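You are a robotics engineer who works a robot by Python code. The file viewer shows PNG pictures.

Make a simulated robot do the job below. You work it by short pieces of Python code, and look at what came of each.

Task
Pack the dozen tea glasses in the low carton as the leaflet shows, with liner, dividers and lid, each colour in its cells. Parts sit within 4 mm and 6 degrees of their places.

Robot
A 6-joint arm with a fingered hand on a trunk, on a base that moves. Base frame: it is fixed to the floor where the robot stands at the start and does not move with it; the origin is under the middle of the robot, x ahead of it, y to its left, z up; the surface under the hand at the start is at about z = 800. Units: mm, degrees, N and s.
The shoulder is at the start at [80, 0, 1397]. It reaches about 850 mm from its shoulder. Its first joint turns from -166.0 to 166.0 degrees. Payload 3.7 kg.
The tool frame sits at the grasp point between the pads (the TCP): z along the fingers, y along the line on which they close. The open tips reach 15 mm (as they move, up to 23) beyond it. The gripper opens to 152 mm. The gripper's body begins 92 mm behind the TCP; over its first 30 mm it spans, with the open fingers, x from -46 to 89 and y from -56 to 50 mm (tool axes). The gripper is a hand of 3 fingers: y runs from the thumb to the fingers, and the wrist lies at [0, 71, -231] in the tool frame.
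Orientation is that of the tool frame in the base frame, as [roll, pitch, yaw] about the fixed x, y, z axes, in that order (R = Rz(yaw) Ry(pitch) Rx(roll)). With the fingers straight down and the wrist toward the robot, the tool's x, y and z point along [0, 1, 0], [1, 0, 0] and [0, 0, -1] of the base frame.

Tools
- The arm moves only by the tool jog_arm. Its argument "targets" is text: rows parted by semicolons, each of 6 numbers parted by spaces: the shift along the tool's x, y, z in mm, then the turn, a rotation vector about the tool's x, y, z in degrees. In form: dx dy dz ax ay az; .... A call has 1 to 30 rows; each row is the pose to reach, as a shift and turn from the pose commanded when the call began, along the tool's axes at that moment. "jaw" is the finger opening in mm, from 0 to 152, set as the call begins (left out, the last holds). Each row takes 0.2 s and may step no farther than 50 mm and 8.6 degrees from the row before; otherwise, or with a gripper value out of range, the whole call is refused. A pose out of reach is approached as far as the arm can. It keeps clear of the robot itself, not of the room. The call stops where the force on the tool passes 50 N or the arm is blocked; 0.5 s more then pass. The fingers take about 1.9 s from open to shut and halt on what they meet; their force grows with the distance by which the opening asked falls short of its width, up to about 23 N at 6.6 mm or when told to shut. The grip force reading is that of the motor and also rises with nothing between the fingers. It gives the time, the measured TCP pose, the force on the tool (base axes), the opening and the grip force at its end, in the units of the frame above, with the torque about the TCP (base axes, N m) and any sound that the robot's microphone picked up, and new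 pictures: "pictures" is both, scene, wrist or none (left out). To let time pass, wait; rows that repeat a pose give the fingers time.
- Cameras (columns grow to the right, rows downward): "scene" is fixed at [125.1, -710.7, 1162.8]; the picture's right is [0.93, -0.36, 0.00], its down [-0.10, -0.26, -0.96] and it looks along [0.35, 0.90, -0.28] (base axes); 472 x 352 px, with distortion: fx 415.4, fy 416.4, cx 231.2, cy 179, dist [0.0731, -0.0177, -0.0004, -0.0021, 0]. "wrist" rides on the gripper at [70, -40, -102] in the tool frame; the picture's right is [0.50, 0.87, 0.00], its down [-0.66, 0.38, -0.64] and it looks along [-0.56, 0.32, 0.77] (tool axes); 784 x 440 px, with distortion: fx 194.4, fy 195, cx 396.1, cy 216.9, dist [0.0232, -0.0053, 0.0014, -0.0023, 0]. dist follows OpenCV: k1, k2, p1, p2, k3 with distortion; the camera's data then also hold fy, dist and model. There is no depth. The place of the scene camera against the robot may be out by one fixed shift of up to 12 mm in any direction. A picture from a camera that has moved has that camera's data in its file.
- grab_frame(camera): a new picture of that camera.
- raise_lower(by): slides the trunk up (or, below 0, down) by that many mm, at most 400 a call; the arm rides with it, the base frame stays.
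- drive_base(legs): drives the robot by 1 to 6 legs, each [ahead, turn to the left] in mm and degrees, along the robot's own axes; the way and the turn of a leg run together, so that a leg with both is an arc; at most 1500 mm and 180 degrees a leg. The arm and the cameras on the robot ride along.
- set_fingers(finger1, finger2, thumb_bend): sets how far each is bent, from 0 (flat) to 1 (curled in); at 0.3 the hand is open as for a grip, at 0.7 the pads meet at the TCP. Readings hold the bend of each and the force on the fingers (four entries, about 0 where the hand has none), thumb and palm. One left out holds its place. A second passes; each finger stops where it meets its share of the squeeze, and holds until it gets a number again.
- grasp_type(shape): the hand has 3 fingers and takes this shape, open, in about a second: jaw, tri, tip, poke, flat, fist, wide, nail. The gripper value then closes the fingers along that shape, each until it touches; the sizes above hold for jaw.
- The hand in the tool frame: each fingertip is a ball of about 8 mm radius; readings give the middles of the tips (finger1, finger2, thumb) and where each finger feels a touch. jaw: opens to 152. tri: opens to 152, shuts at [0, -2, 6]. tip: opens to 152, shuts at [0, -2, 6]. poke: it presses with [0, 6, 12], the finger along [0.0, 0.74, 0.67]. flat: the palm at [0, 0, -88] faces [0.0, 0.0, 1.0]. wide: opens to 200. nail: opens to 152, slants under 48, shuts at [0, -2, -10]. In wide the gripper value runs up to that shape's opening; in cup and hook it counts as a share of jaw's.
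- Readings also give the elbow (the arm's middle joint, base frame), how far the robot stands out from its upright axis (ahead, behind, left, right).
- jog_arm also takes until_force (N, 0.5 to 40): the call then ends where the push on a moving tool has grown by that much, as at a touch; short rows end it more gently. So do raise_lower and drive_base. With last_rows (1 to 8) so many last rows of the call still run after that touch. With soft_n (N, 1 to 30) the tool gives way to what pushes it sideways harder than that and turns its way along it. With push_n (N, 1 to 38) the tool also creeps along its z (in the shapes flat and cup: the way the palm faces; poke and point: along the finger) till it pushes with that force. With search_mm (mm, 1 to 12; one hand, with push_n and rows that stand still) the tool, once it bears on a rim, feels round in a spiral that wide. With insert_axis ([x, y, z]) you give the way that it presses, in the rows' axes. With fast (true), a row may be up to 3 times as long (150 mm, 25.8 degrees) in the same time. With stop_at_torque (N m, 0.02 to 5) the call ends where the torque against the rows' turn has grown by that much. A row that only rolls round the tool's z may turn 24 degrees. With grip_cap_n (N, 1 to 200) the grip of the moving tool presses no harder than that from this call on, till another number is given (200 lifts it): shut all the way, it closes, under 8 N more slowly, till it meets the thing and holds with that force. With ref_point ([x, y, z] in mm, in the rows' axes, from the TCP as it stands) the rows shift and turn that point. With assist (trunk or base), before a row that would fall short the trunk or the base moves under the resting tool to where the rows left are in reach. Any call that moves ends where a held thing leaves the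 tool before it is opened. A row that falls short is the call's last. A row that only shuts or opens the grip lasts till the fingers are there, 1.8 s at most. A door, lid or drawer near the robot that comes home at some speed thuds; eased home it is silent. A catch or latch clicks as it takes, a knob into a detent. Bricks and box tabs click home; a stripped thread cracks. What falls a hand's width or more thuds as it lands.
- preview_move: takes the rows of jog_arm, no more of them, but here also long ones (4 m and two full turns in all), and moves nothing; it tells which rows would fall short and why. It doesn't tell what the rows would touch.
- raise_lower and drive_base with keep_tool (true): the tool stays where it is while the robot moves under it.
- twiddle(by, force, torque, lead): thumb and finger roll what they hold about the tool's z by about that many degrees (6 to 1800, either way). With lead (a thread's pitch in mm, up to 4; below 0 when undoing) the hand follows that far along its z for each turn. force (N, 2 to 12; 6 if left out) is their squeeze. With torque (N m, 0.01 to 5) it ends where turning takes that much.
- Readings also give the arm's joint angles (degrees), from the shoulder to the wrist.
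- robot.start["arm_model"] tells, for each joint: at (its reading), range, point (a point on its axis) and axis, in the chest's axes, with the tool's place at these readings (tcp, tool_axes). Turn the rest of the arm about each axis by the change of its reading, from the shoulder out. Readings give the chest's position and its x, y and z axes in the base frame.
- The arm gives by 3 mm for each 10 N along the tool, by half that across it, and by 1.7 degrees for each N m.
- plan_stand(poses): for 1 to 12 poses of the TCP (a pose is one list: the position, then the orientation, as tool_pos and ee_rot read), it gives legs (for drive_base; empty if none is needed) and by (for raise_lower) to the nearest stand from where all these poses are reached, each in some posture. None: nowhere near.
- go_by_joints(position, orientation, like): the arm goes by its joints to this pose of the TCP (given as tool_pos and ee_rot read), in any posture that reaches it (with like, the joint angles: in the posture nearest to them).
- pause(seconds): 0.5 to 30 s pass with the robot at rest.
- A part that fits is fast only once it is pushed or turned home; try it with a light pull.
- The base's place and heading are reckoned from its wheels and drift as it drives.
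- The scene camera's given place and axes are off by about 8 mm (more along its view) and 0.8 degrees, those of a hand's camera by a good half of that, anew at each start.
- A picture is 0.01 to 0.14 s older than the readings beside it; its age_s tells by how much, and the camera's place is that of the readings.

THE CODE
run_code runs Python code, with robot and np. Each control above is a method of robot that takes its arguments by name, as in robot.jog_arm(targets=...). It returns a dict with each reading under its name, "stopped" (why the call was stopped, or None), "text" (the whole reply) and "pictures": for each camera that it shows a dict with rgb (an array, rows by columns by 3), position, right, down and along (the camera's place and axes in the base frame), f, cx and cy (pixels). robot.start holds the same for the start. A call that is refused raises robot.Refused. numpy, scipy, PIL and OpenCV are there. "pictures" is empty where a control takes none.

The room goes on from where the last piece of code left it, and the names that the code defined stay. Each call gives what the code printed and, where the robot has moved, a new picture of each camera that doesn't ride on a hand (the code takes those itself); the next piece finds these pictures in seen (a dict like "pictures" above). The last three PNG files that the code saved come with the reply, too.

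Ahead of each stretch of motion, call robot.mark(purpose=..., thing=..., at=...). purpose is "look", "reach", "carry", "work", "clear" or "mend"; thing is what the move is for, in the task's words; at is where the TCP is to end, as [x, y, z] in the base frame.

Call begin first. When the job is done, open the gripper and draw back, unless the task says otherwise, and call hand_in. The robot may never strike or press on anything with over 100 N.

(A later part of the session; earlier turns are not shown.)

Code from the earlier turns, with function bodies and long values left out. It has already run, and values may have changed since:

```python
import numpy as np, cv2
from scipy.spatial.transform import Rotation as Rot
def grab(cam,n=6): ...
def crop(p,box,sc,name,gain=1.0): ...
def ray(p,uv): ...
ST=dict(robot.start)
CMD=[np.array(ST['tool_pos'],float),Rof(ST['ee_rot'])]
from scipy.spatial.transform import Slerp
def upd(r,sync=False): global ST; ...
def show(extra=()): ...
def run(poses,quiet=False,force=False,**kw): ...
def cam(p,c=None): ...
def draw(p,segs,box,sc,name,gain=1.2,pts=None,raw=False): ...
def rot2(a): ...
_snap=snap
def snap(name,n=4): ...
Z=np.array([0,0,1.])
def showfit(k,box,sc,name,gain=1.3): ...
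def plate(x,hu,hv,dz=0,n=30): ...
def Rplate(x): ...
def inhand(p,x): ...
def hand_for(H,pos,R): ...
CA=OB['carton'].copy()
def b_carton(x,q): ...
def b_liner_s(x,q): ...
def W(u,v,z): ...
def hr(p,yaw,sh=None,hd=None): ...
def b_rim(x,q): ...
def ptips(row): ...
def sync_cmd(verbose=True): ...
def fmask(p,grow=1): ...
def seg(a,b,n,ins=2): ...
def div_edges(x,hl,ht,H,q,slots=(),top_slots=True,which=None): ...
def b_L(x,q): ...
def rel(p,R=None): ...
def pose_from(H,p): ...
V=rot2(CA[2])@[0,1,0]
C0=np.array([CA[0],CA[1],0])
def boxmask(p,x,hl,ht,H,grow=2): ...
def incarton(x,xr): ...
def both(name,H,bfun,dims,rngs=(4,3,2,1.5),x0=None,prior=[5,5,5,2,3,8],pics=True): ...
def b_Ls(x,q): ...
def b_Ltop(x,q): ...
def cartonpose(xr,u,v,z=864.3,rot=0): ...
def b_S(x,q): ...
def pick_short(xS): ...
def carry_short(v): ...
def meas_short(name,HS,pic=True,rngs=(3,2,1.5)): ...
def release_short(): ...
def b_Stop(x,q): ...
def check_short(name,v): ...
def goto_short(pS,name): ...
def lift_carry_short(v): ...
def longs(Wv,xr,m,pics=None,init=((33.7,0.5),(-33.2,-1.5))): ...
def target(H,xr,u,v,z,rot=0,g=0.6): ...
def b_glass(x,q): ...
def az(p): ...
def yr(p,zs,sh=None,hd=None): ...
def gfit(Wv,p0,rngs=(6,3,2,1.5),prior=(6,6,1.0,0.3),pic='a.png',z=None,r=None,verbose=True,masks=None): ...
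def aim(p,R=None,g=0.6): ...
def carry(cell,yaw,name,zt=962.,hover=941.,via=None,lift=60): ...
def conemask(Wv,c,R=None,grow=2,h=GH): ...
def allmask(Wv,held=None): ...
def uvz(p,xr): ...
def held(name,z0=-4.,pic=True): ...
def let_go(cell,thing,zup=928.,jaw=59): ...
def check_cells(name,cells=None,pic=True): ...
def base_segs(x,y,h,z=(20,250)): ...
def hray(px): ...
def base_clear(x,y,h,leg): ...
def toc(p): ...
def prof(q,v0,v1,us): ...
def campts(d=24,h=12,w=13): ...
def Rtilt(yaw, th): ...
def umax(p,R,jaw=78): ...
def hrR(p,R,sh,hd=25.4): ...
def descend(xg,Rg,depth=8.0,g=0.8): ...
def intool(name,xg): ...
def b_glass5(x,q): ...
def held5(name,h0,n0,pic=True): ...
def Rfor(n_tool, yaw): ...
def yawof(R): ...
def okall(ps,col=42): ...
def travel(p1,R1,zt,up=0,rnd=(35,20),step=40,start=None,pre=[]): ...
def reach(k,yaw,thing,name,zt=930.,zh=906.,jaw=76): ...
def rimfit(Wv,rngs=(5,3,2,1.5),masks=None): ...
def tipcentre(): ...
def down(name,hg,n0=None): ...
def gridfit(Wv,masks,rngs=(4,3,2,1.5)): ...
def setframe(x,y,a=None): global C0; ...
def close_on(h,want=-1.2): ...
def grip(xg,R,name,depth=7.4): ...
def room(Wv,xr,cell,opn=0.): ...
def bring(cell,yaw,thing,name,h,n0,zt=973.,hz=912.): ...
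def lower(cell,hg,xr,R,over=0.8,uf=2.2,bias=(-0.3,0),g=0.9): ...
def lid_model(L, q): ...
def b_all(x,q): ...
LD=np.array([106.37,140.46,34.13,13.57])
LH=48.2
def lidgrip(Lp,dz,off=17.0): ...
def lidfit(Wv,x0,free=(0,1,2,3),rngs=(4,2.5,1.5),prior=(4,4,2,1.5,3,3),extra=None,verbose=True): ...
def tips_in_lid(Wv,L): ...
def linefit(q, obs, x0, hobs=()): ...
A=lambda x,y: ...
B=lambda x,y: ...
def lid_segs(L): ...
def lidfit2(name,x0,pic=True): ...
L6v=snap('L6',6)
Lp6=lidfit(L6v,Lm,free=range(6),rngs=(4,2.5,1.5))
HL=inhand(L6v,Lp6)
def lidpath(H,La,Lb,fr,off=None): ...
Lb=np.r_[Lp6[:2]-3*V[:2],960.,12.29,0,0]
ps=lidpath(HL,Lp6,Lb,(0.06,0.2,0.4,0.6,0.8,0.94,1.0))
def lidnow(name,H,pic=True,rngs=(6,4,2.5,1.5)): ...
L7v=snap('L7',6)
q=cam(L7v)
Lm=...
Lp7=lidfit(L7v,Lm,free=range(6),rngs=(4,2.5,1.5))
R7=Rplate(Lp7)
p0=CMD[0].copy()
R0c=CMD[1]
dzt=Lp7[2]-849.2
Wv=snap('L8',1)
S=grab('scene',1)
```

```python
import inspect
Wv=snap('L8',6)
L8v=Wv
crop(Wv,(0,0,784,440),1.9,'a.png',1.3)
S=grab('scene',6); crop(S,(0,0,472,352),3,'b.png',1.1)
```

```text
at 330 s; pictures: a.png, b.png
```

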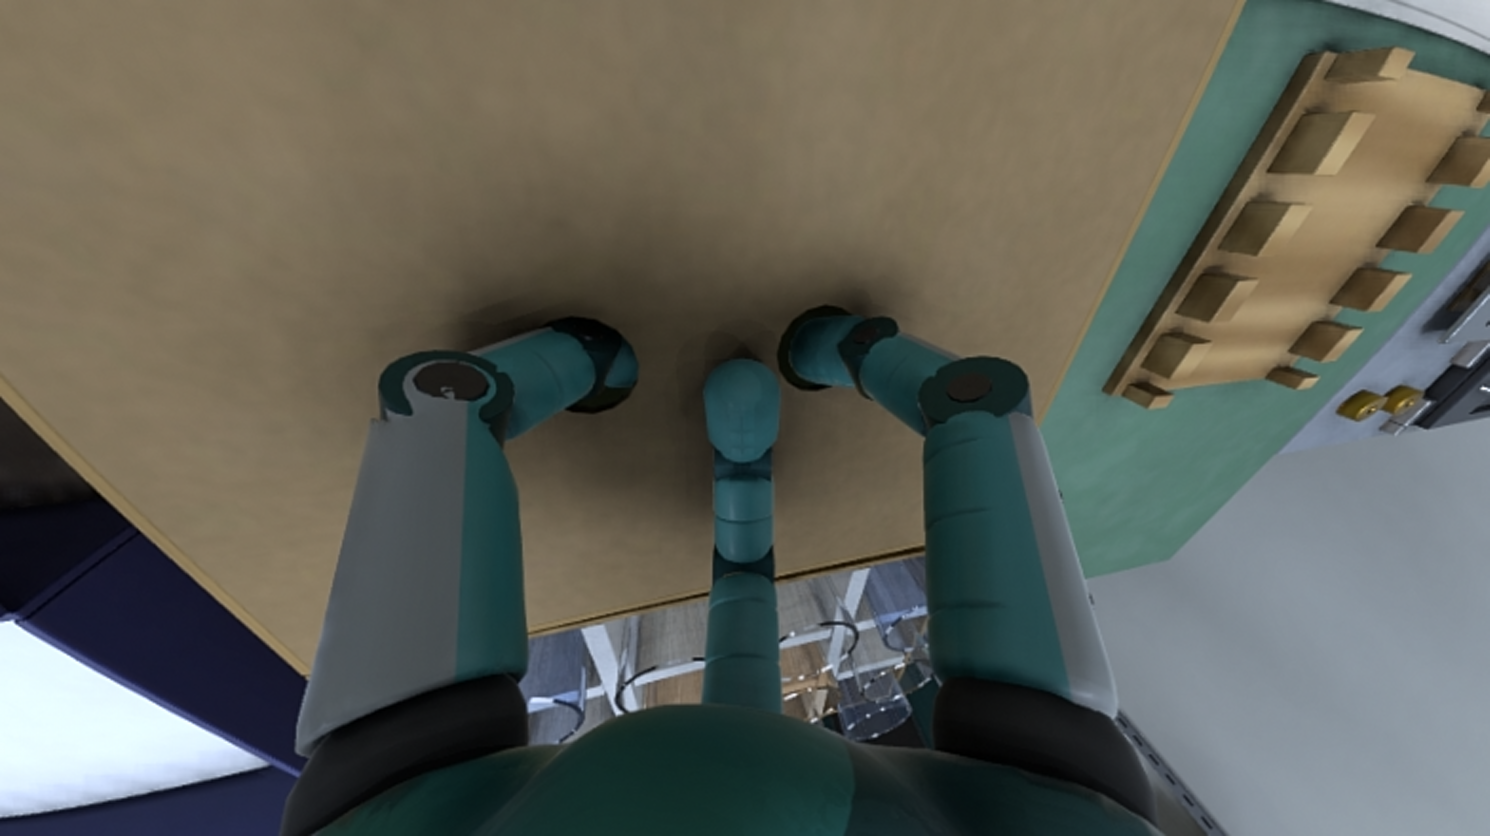

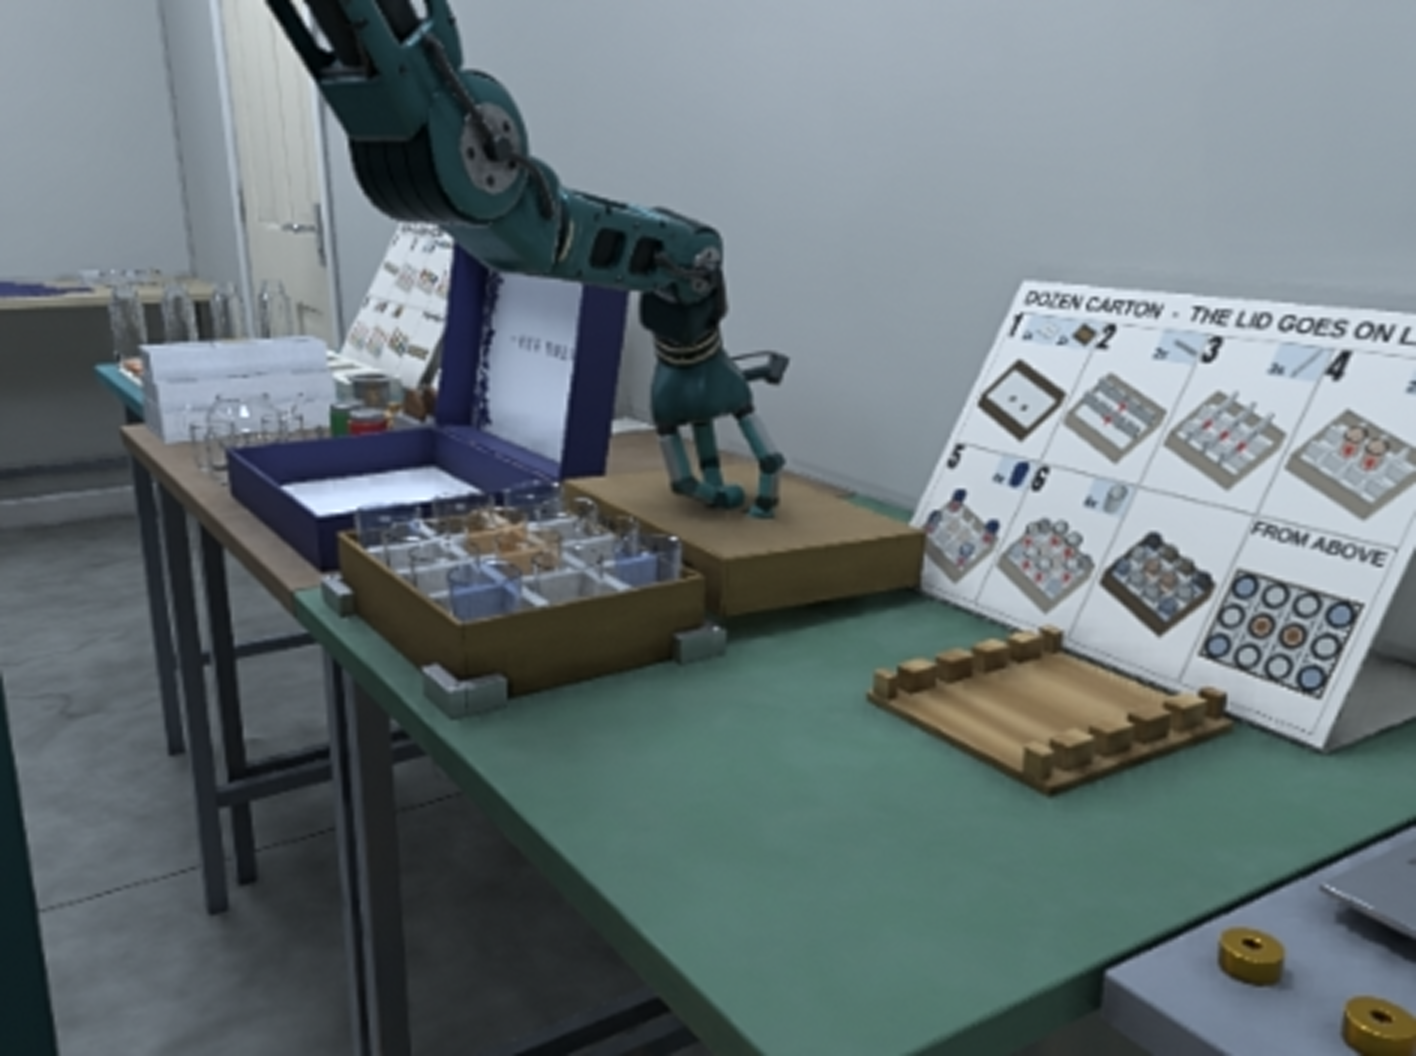

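```python
H7=inhand(L7v,Lp7)
Wv,Lp8=lidnow('L8',H7,rngs=(3,2,1.5))
print(Lp8)
L8v=Wv
X1=plate(Lp8,LD[0],LD[1],dz=-LH,n=10)[0]
print('skirt bottom z',X1[:,2].min(),X1[:,2].max())
uv=np.array([toc(p) for p in X1]); print(uv.min(0),uv.max(0))
```

```text
fit [544.99 329.11 871.48  11.64   1.05   2.64] sd [0.08 0.1  0.03 0.04 0.03 0.03] n 91 rms 0.28
[[ -4.8 -35.2  -7.5]
 [ -6.7  -6.8  11.5]
 [ -4.1  15.2 -14.3]] [-19.5 -12.1  -8.6]
in carton [228.64   9.46 871.48  -0.65   1.05   2.64]
[544.99 329.11 871.48  11.64   1.05   2.64]
skirt bottom z 815.9725246579886 830.6997900943139
[ 118.7 -130.9] [334.2 152. ]
at 330 s; pictures: a.png
```

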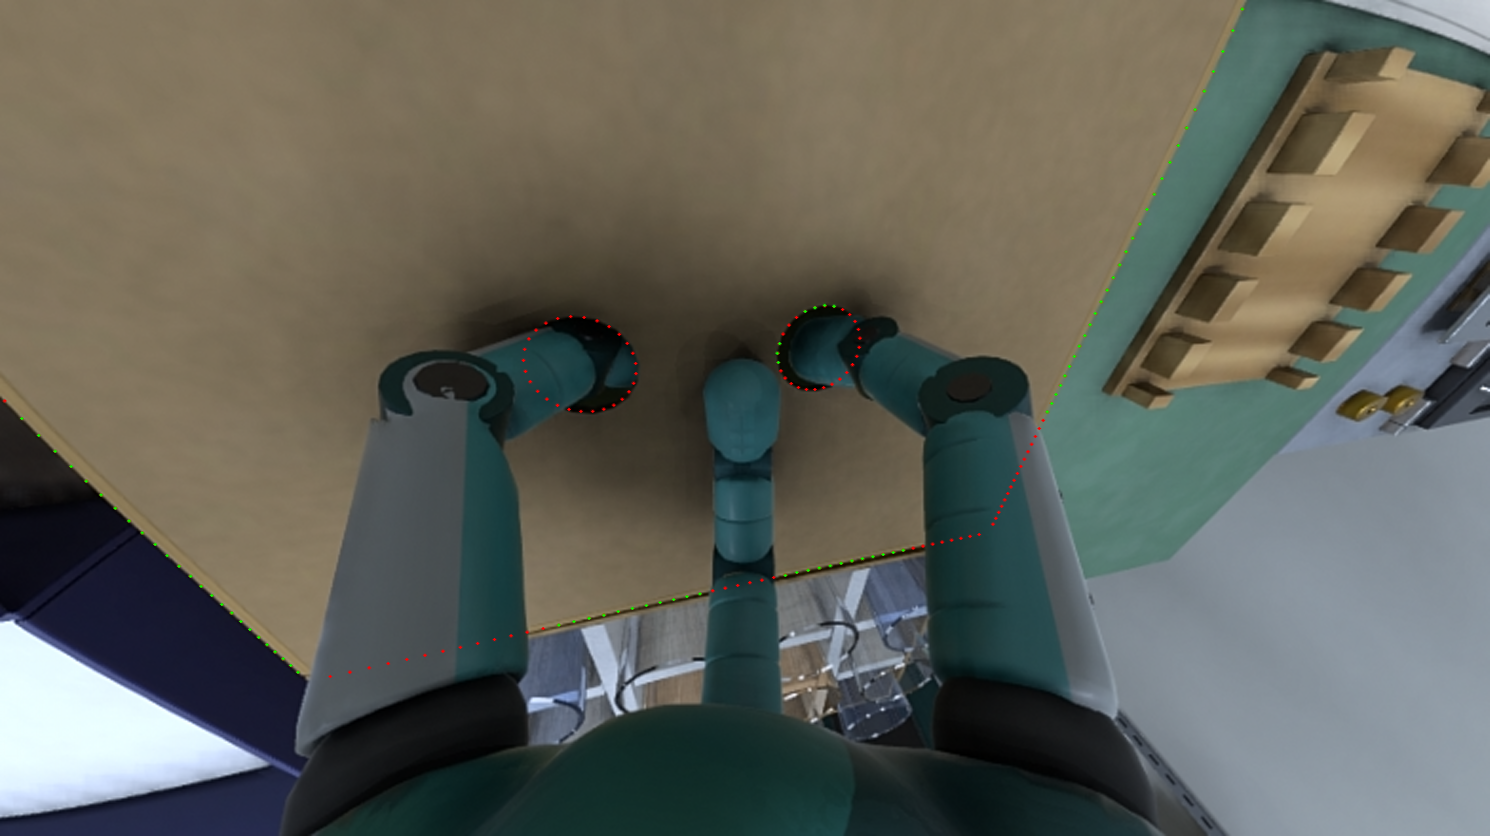

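```python
H8=inhand(L8v,Lp8)
tgt=CMD[0]+np.array([0,0,-22.0])
robot.mark(purpose='mend',thing='lid',at=[round(float(x),1) for x in tgt])
ps=[(CMD[0]+np.array([0,0,-d]),CMD[1]) for d in (5,10,14,17,20,22)]
r=run(ps,until_force=2.5)
Wv,Lp9=lidnow('L9',H8,rngs=(6,4,2.5,1.5)); L9v=Wv
X1=plate(Lp9,LD[0],LD[1],dz=-LH,n=10)[0]
print('skirt bottom z',X1[:,2].min(),X1[:,2].max())
```

```text
t 332.0 pos [527.6, 312.3, 841.4] rot [172.0, -11.9, -14.7] F [-0.2, 0.2, 0.0] T [-0.05, 0.01, 0.0] w 36.4 gf 3.0 stop None
   bend [0.6, 0.86, 0.41] ff [1.7, 0.1, 0.0, 0.0, 4.7, 0.0] tips [[23.1, 12.4, 7.0], [13.9, -8.1, -18.4], [0.1, -31.8, 1.7]] chest [36.7, 1.9, 1461.7]
   > touch: [[31.3, 23.5, 2.0], -, [1.4, -35.8, -8.8]]
   > joints allow a turn about the tool's z of: [20.0, -30.0]
fit [545.3  331.57 851.21  11.93   0.43  -0.39] sd [0.17 0.32 0.05 0.08 0.08 0.05] n 76 rms 0.55
[[ -6.1 -37.7  -9.8]
 [ -7.5 -10.2   9.9]
 [ -6.2  12.  -15.8]] [-21.4 -15.3  -9.5]
in carton [229.47  11.8  851.21  -0.36   0.43  -0.39]
skirt bottom z 801.2722319817836 804.7446301278975
at 332 s; pictures: scene, a.png
```

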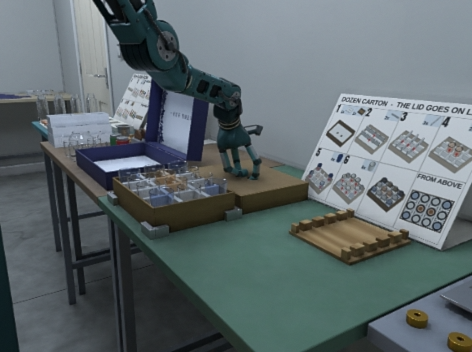

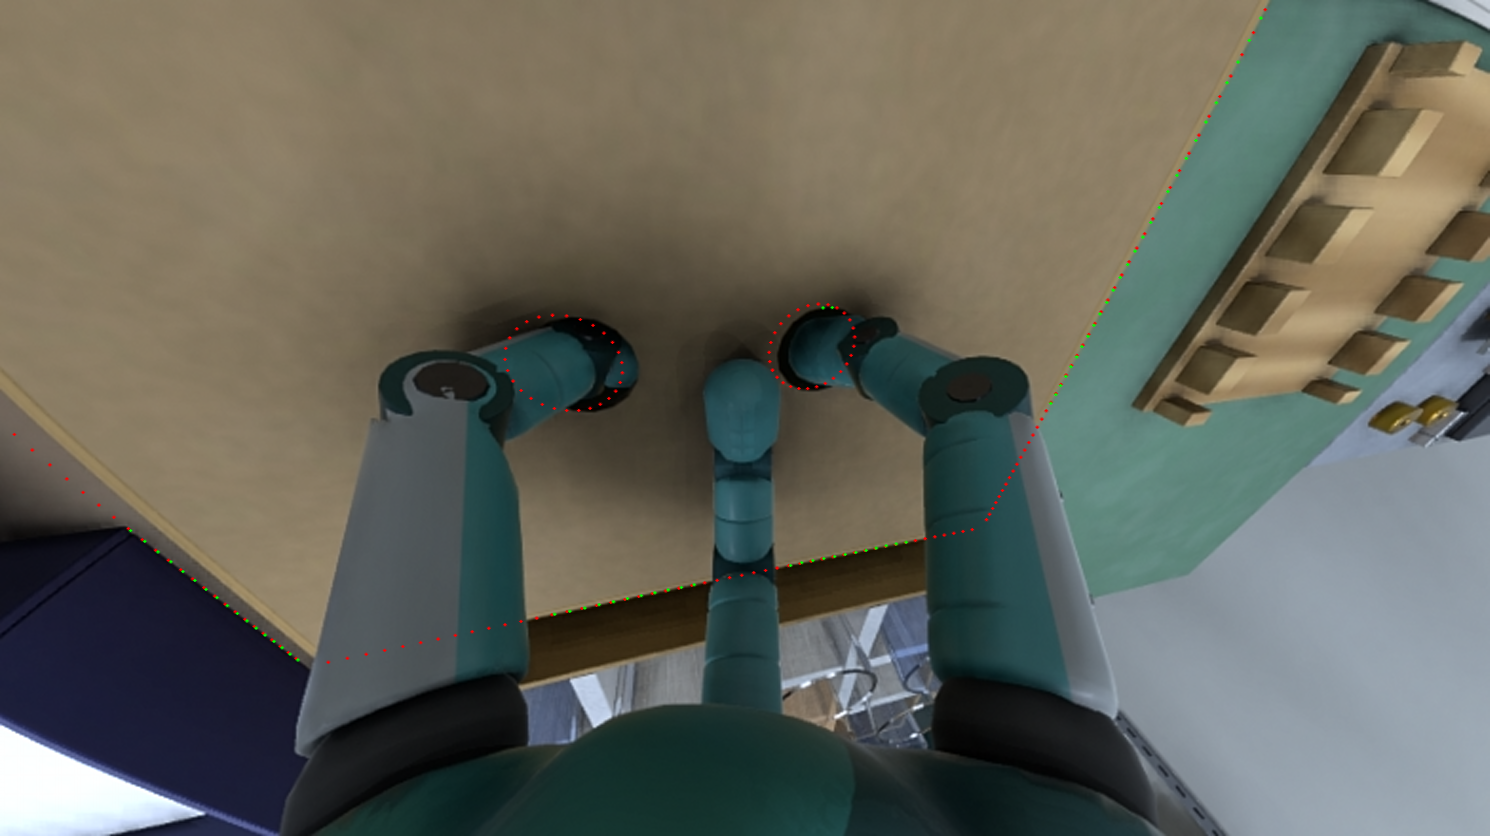

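```python
Lp9=lidfit(L9v,[544.8,328.3,849.4,11.8,0.5,0],free=range(6),rngs=(2.5,2,1.5),prior=(5,5,5,3,5,5))
print(*tips_in_lid(L9v,Lp9)); print(incarton(Lp9,[C0[0],C0[1],CA[2],864.]))
X1=plate(Lp9,LD[0],LD[1],dz=-LH,n=10)[0]
print('skirt bottom z',X1[:,2].min(),X1[:,2].max())
showfit(0,(0,0,784,440),1.9,'a.png')
crop(L9v,(220,120,540,300),4.5,'b.png',1.5)
S=grab('scene',8); crop(S,(180,120,330,230),9,'c.png',1.2)
```

```text
fit [544.51 327.89 849.39  11.63   0.57  -0.02] sd [0.08 0.13 0.03 0.04 0.04 0.03] n 91 rms 0.34
[[ -4.4 -34.3  -8. ]
 [ -6.   -6.7  11.7]
 [ -4.6  15.4 -14.1]] [-19.7 -11.9  -7.9]
[227.91   8.37 849.39  -0.66   0.57  -0.02]
skirt bottom z 799.7624199286868 802.6305970603515
at 332 s; pictures: a.png, b.png, c.png
```

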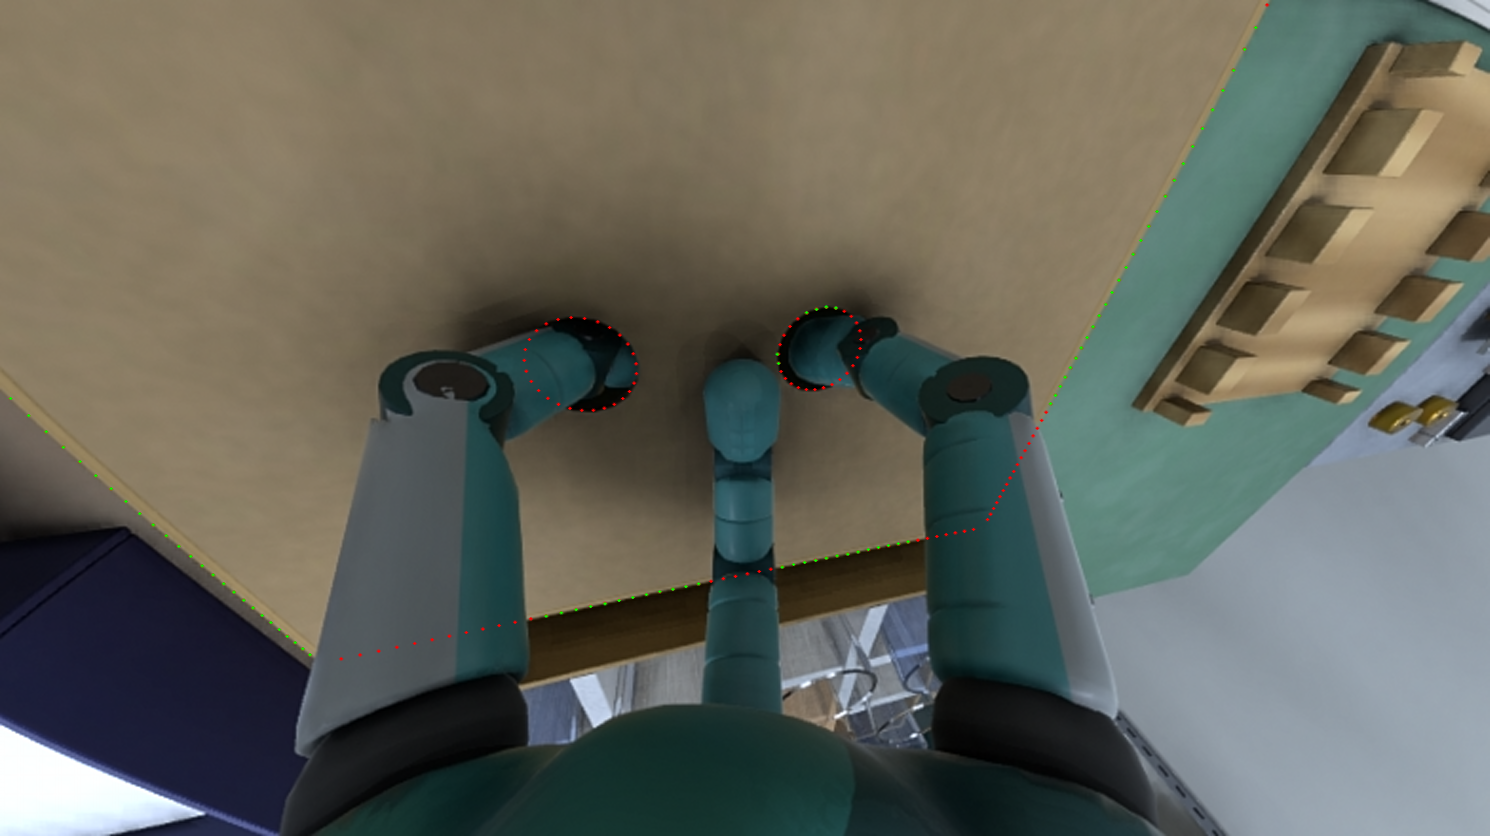

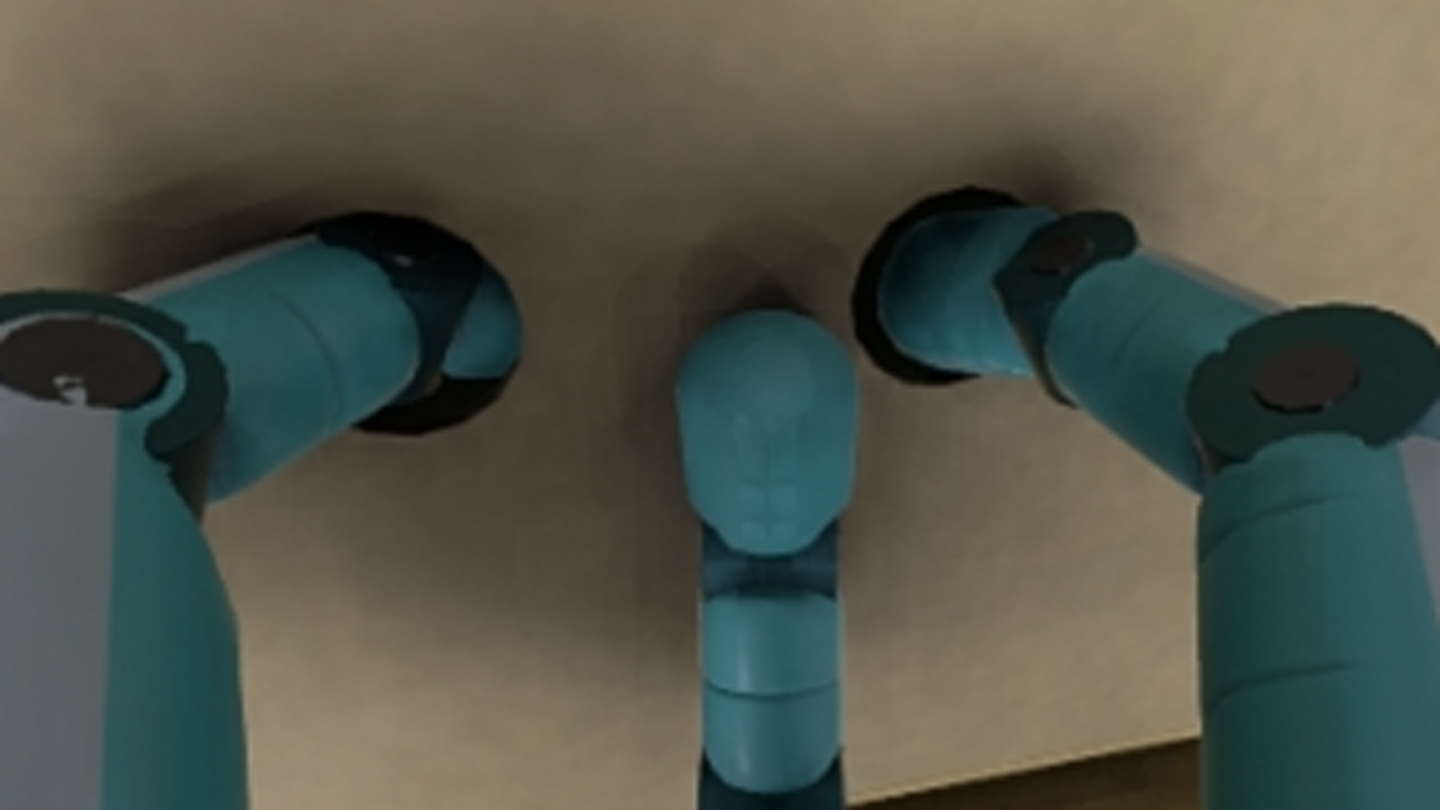

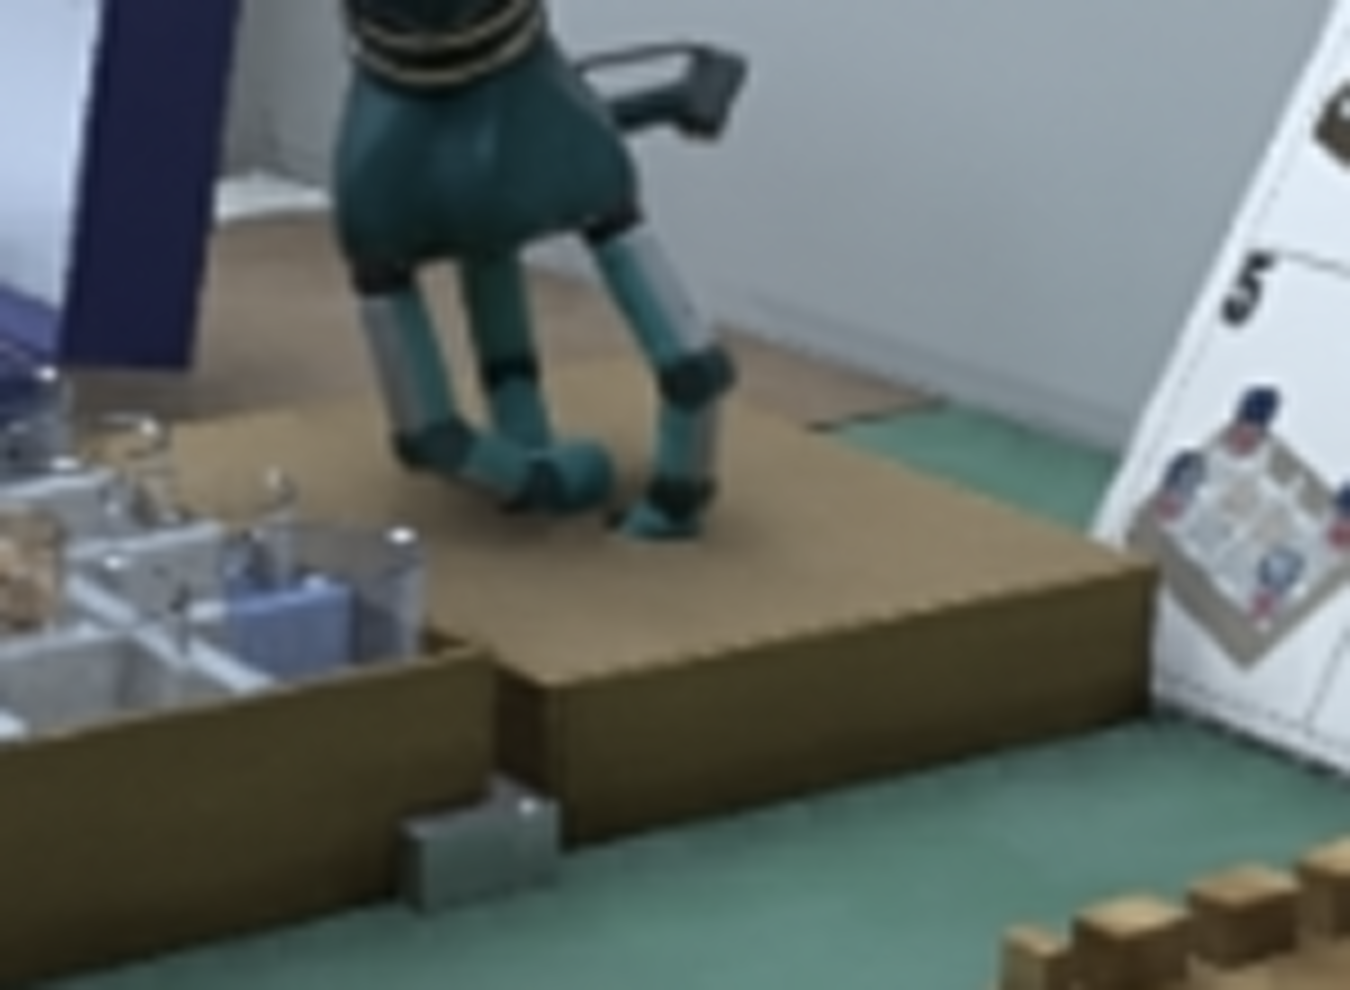

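```python
def tool_ray(Wv,px):
    q=cam(Wv); d=ray(q,np.array([px],float))[0]; o=np.array(q['position'],float)
    return Wv['tR'].T@(o-Wv['tp']), Wv['tR'].T@d
def onplane(Wv,px,n,c):
    o,d=tool_ray(Wv,px); n=np.array(n,float); t=(c-o@n)/(d@n); return o+t*d
nT=np.array([1,0,0.]); rT=np.array([0,-1,0.])
r1=np.array([np.cos(np.radians(30)),np.sin(np.radians(30)),0]); n1=np.array([0.5,-np.cos(np.radians(30)),0])
for w in (9,10.5):
  for nm,px,n,rr in [('T pip',(238.9,200),nT,rT),('T dip',(308.9,175.6),nT,rT),('1 pip',(510,203.3),n1,r1),('1 dip',(456.2,175.1),n1,r1)]:
    p=onplane(L9v,px,n,w); print(w,nm,round(p@rr,1),round(p[2],1))
H9=inhand(L9v,Lp9)
for sg in (1,-1):
    c=H9[0]+H9[1]@np.array([0,sg*LD[2],0]); print('hole',sg,c.round(1),'r',(c@rT if sg>0 else c@r1).round(1),'lat',(c@nT if sg>0 else c@n1).round(1))
print('lid normal in tool',H9[1][:,2])
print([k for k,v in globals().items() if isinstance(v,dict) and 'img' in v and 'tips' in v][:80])
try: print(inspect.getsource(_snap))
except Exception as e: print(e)
```

```text
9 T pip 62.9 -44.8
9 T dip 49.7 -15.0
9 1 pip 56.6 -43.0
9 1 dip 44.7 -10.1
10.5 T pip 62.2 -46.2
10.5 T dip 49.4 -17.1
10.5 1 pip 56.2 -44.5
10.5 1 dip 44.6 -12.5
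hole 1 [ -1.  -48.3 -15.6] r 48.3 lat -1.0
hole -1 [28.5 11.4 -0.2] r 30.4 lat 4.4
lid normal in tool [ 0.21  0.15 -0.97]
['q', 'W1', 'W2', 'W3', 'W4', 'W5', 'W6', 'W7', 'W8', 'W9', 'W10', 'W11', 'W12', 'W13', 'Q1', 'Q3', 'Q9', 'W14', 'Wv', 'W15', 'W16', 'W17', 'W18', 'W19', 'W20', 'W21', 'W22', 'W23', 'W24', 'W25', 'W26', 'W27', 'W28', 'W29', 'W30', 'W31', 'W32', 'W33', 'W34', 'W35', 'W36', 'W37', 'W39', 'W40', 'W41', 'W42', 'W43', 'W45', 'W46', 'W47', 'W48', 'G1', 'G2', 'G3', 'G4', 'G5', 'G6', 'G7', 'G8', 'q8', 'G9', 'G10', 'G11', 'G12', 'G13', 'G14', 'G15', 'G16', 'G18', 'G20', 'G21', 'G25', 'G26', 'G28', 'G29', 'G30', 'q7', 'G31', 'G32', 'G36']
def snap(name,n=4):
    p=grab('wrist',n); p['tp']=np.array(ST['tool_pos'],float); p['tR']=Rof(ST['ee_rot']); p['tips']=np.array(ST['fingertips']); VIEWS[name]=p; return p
at 332 s; pictures: none, as the robot has not moved
```

```python
Lflat=Lp9.copy(); Lflat[2]=849.3; Lflat[4:]=0
Pa=(CMD[0].copy(),CMD[1].copy())
pg,Rg=lidgrip(Lflat,5.0,18.0)
dp=CMD[0]-L9v['tp']
Pb=(pg+0.5*dp,Rg)
slp=Slerp([0,1],Rot.from_matrix(np.array([Pa[1],Pb[1]])))
def Ps(s): return (Pa[0]+(Pb[0]-Pa[0])*s, slp(s).as_matrix())
print(Pa[0],Pb[0],np.degrees(Rot.from_matrix(Pa[1].T@Pb[1]).as_rotvec()))
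print(okall([Ps(s) for s in np.linspace(0,1,8)]))
def touches(Wv,L):
    R=Rplate(L); out=[]
    for t in ST.get('touch',[]):
        try: out.append(np.round(R.T@(Wv['tp']+Wv['tR']@np.array(t,float)-L[:3]),1))
        except Exception: out.append(None)
    return out
print(touches(L9v,Lp9))
robot.mark(purpose='mend',thing='lid',at=[round(float(x),1) for x in Pb[0]])
r=run([Ps(s) for s in (0.07,0.16,0.26,0.35)],until_force=5)
L10v=snap('L10',6)
crop(L10v,(0,0,784,440),1.9,'a.png',1.3)
```

```text
[527.78 312.6  841.88] [526.97 324.41 854.54] [  7.48 -11.94   2.85]
(True, {'reach': 17.8, 'q6': 67.0, 'q7': 46.0, 'col': 317.4, 'q4': 39.6, 'rho': 441.1})
[array([ -2.9, -46.4,   0.2]), None, array([-2.9, 20.7, -4.3])]
t 333.3 pos [528.2, 317.4, 847.3] rot [174.9, -8.0, -16.0] F [-0.4, -0.4, -0.4] T [-0.1, -0.04, 0.0] w 35.9 gf 3.0 stop None
   bend [0.6, 0.85, 0.41] ff [2.6, 0.0, 0.0, 0.1, 5.0, 0.0] tips [[23.1, 12.4, 7.0], [13.2, -7.2, -17.5], [0.1, -31.8, 1.7]] chest [36.7, 1.9, 1461.7]
   > touch: [[35.8, 24.0, 1.2], -, [-0.7, -60.9, -17.1]]
   > joints allow a turn about the tool's z of: [30.0, -30.0]
at 333 s; pictures: scene, a.png
```

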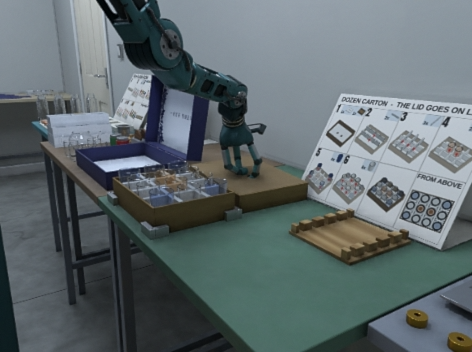

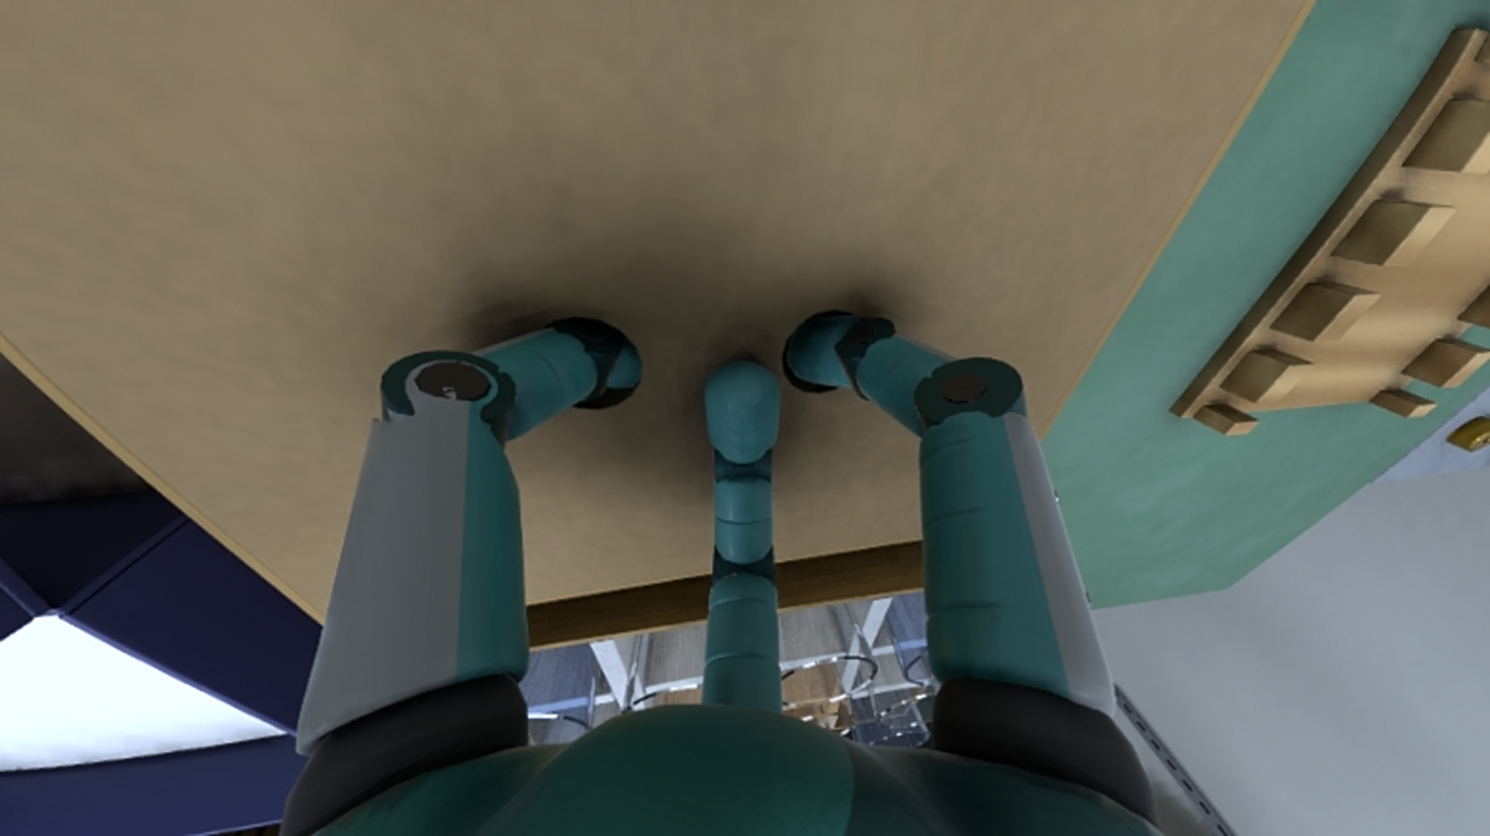

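```python
def A(x,y): return np.array([(x+.5)/1.9-.5,(y+.5)/1.9-.5])
q=cam(L10v)
x0=pose_from(H9,L10v)
obs=[(0,A(1311,2)),(0,A(1200,182)),(0,A(1046,435)),(2,A(2,356)),(2,A(160,490)),(2,A(318,624)),(3,A(532,604)),(3,A(700,576)),(3,A(918,540))]
hobs=[(1,A(641,365)),(1,A(600,408)),(1,A(580,317)),(-1,A(783,362)),(-1,A(835,310)),(-1,A(815,392))]
x1=linefit(q,obs,x0,hobs); print(x0,x1)
Lp10=lidfit(L10v,x1,free=range(6),rngs=(2.5,2,1.5),prior=(5,5,5,3,5,5))
print(*tips_in_lid(L10v,Lp10)); print(incarton(Lp10,[C0[0],C0[1],CA[2],864.]))
X1=plate(Lp10,LD[0],LD[1],dz=-LH,n=10)[0]
print('skirt bottom z',X1[:,2].min(),X1[:,2].max()); print(touches(L10v,Lp10))
H10=inhand(L10v,Lp10)
for sg in (1,-1):
    c=H10[0]+H10[1]@np.array([0,sg*LD[2],0]); print('hole',sg,c.round(1),'r',(c@rT if sg>0 else c@r1).round(1),'lat',(c@nT if sg>0 else c@n1).round(1))
print('lid normal in tool',H10[1][:,2])
showfit(0,(0,0,784,440),1.9,'a.png')
```

```text
[545.74 332.22 855.4   10.82   4.87   2.19] [545.82 330.91 855.9   10.69   3.11   0.14]
fit [545.99 330.91 856.14  10.54   3.    -0.03] sd [0.1  0.24 0.03 0.05 0.07 0.03] n 89 rms 0.31
[[ -4.6 -32.8  -9.7]
 [ -6.5  -6.5  10. ]
 [ -5.2  17.1 -14.2]] [-20.  -10.5  -8.3]
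[230.01  11.   856.14  -1.75   3.    -0.03]
skirt bottom z 800.5875805625792 815.4212913604186
[array([  0.9, -47.4,  -0.4]), None, array([ 5.8, 46.7,  0.1])]
hole 1 [ -0.4 -47.2 -15. ] r 47.2 lat -0.4
hole -1 [29.3 12.8 -1.9] r 31.8 lat 3.6
lid normal in tool [ 0.16  0.13 -0.98]
at 333 s; pictures: a.png
```

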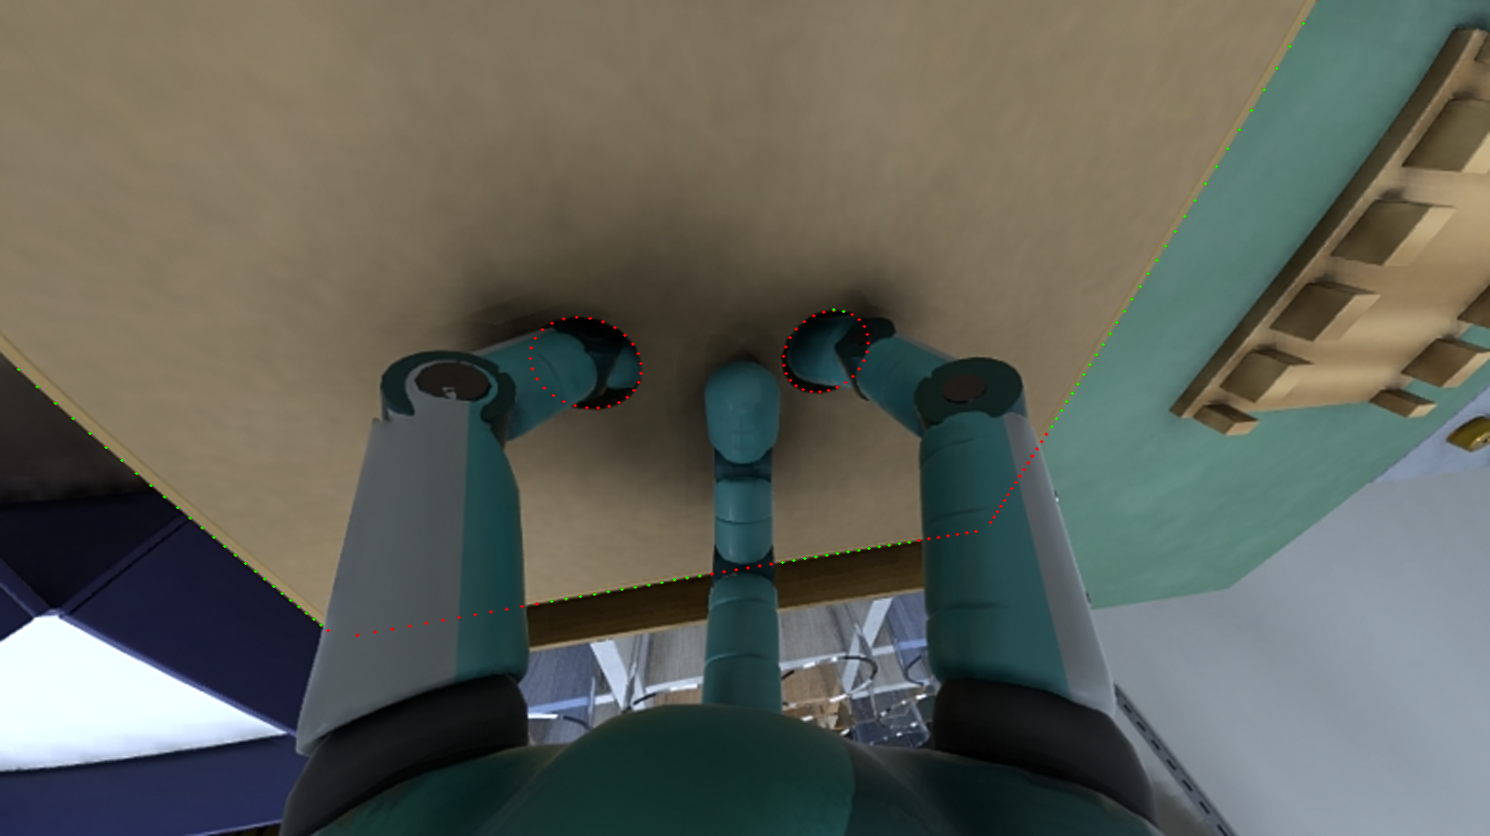

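```python
r=robot.set_fingers(finger2=0.805); upd(r); show()
L11v=snap('L11',3)
crop(L11v,(0,0,784,440),1.9,'a.png',1.3)
```

```text
t 334.6 pos [529.5, 316.1, 847.8] rot [174.8, -8.0, -16.0] F [0.5, 0.9, -0.1] T [-0.08, 0.02, -0.04] w 39.2 gf 3.5 stop None
   bend [0.59, 0.83, 0.53] ff [0.4, 2.9, 0.0, 0.1, 3.2, 0.0] tips [[24.6, 13.7, 6.0], [11.2, -6.6, -15.1], [-0.2, -34.1, 2.0]] chest [36.7, 2.0, 1461.7]
   > mean force: [-0.08, 0.46, 0.09]
   > touch: [[37.0, 23.5, 1.8], [7.0, -9.3, -7.4], [2.0, -33.6, -7.3]]
at 335 s; pictures: scene, a.png
```

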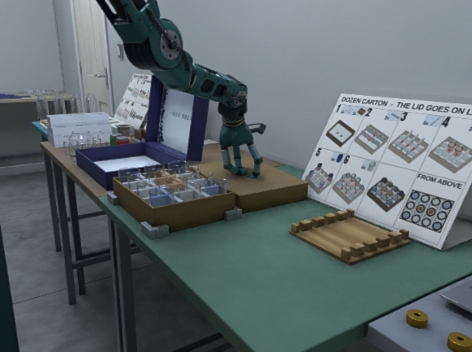

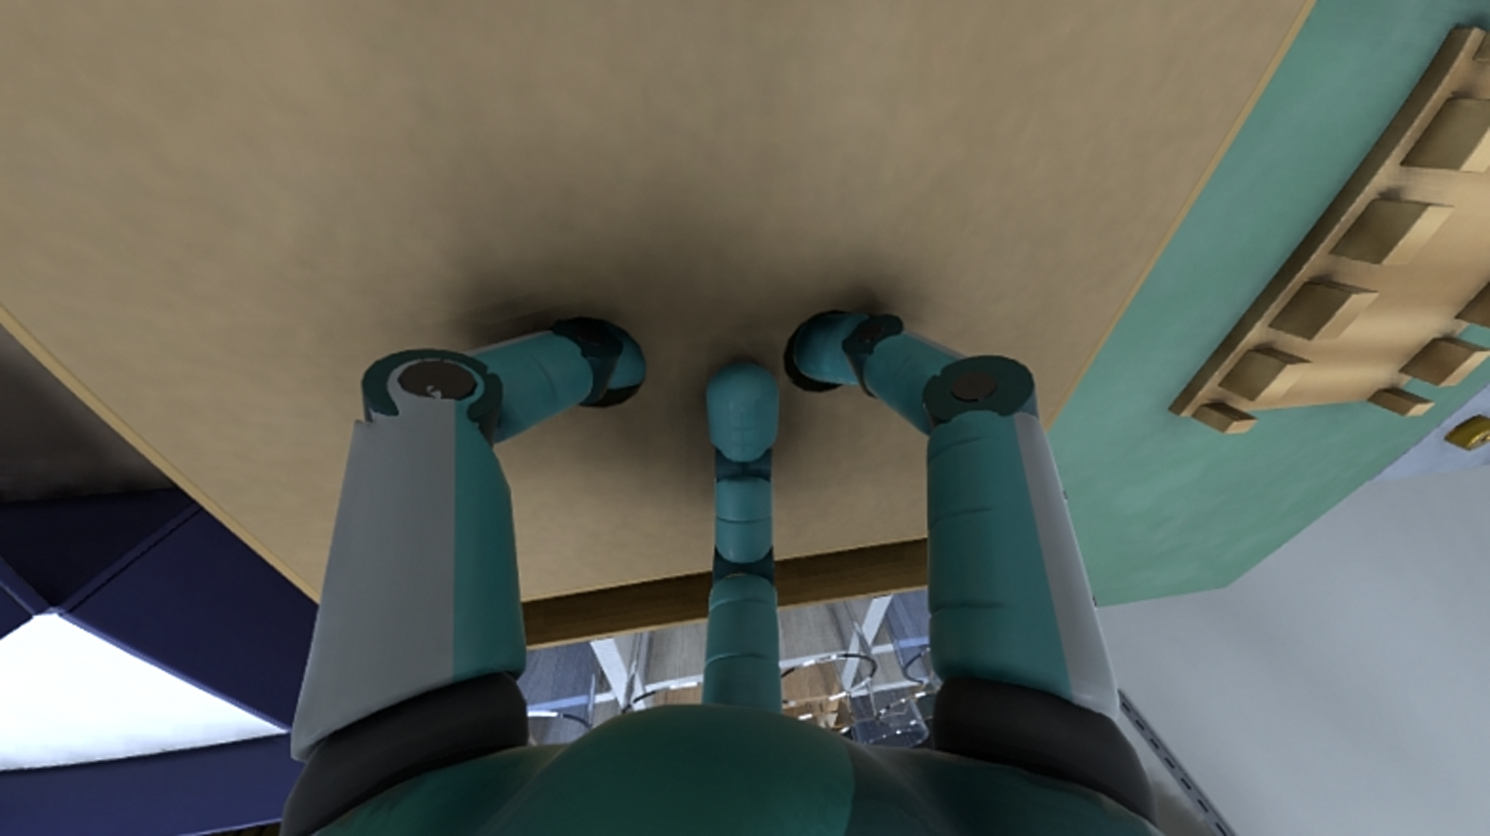

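```python
def lidrep(Wv,x0,rngs=(4,2.5,1.5),pic=True):
    L=lidfit(Wv,x0,free=range(6),rngs=rngs,prior=(5,5,5,3,5,5))
    print(*tips_in_lid(Wv,L)); print('in carton',incarton(L,[C0[0],C0[1],CA[2],864.]))
    X1=plate(L,LD[0],LD[1],dz=-LH,n=10)[0]
    print('skirt bottom z',X1[:,2].min().round(1),X1[:,2].max().round(1)); print('touch',touches(Wv,L))
    H=inhand(Wv,L)
    for sg in (1,-1):
        c=H[0]+H[1]@np.array([0,sg*LD[2],0]); print('hole',sg,c.round(1),'r',(c@rT if sg>0 else c@r1).round(1),'lat',(c@nT if sg>0 else c@n1).round(1))
    print('lid normal in tool',H[1][:,2])
    if pic: showfit(0,(0,0,784,440),1.9,'a.png')
    return L,H
L11v=snap('L11',6)
Lp11,H11=lidrep(L11v,Lp10+np.array([0,-1,-1.5,0,-0.6,0]))
print(ST['text'])
```

```text
fit [546.63 328.86 854.87  10.67   2.38  -0.11] sd [0.16 0.15 0.03 0.05 0.04 0.04] n 87 rms 0.36
[[ -3.2 -33.6  -6.9]
 [ -7.5  -6.    9.1]
 [ -3.6  20.1 -13. ]] [-19.2  -9.6  -6.6]
in carton [230.19   8.86 854.87  -1.62   2.38  -0.11]
skirt bottom z 800.7 812.7
touch [array([  2.9, -46.9,   0.4]), array([-9.3, -3.2,  0.5]), array([-2.6, 20.4, -3.5])]
hole 1 [ -1.2 -46.5 -13. ] r 46.5 lat -1.2
hole -1 [28.8 13.6 -0.4] r 31.7 lat 2.6
lid normal in tool [ 0.16  0.13 -0.98]
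time: 334.6
tool_pos: [529.5, 316.1, 847.8]
ee_rot: [174.8, -8.0, -16.0]
force: [0.5, 0.9, -0.1]
mean force: [-0.08, 0.46, 0.09]
wrist_torque: [-0.08, 0.02, -0.04]
width: 39.2
gripper_force: 3.5
shape: fingers
bend: [0.59, 0.83, 0.53]
finger forces: [0.4, 2.9, 0.0, 0.1, 3.2, 0.0]
fingertips: [[24.6, 13.7, 6.0], [11.2, -6.6, -15.1], [-0.2, -34.1, 2.0]]
touch: [[37.0, 23.5, 1.8], [7.0, -9.3, -7.4], [2.0, -33.6, -7.3]]
joint angles: [-7.2, 30.1, 0.0, 44.9, 24.0, -45.8, 123.8]
elbow: [277.0, 147.6, 1183.2]
trunk travel left (down, up): [-821.0, 19.0]
robot x, y, heading: [35.5, 2.8, 25.4]
stands out: [682.0, 268.0, 304.0, 304.0]
chest position: [36.7, 2.0, 1461.7]
chest axes: [[0.9027, 0.4303, -0.0001], [-0.4303, 0.9027, -0.0001], [0.0001, 0.0001, 1.0]]
at 335 s; pictures: a.png
```

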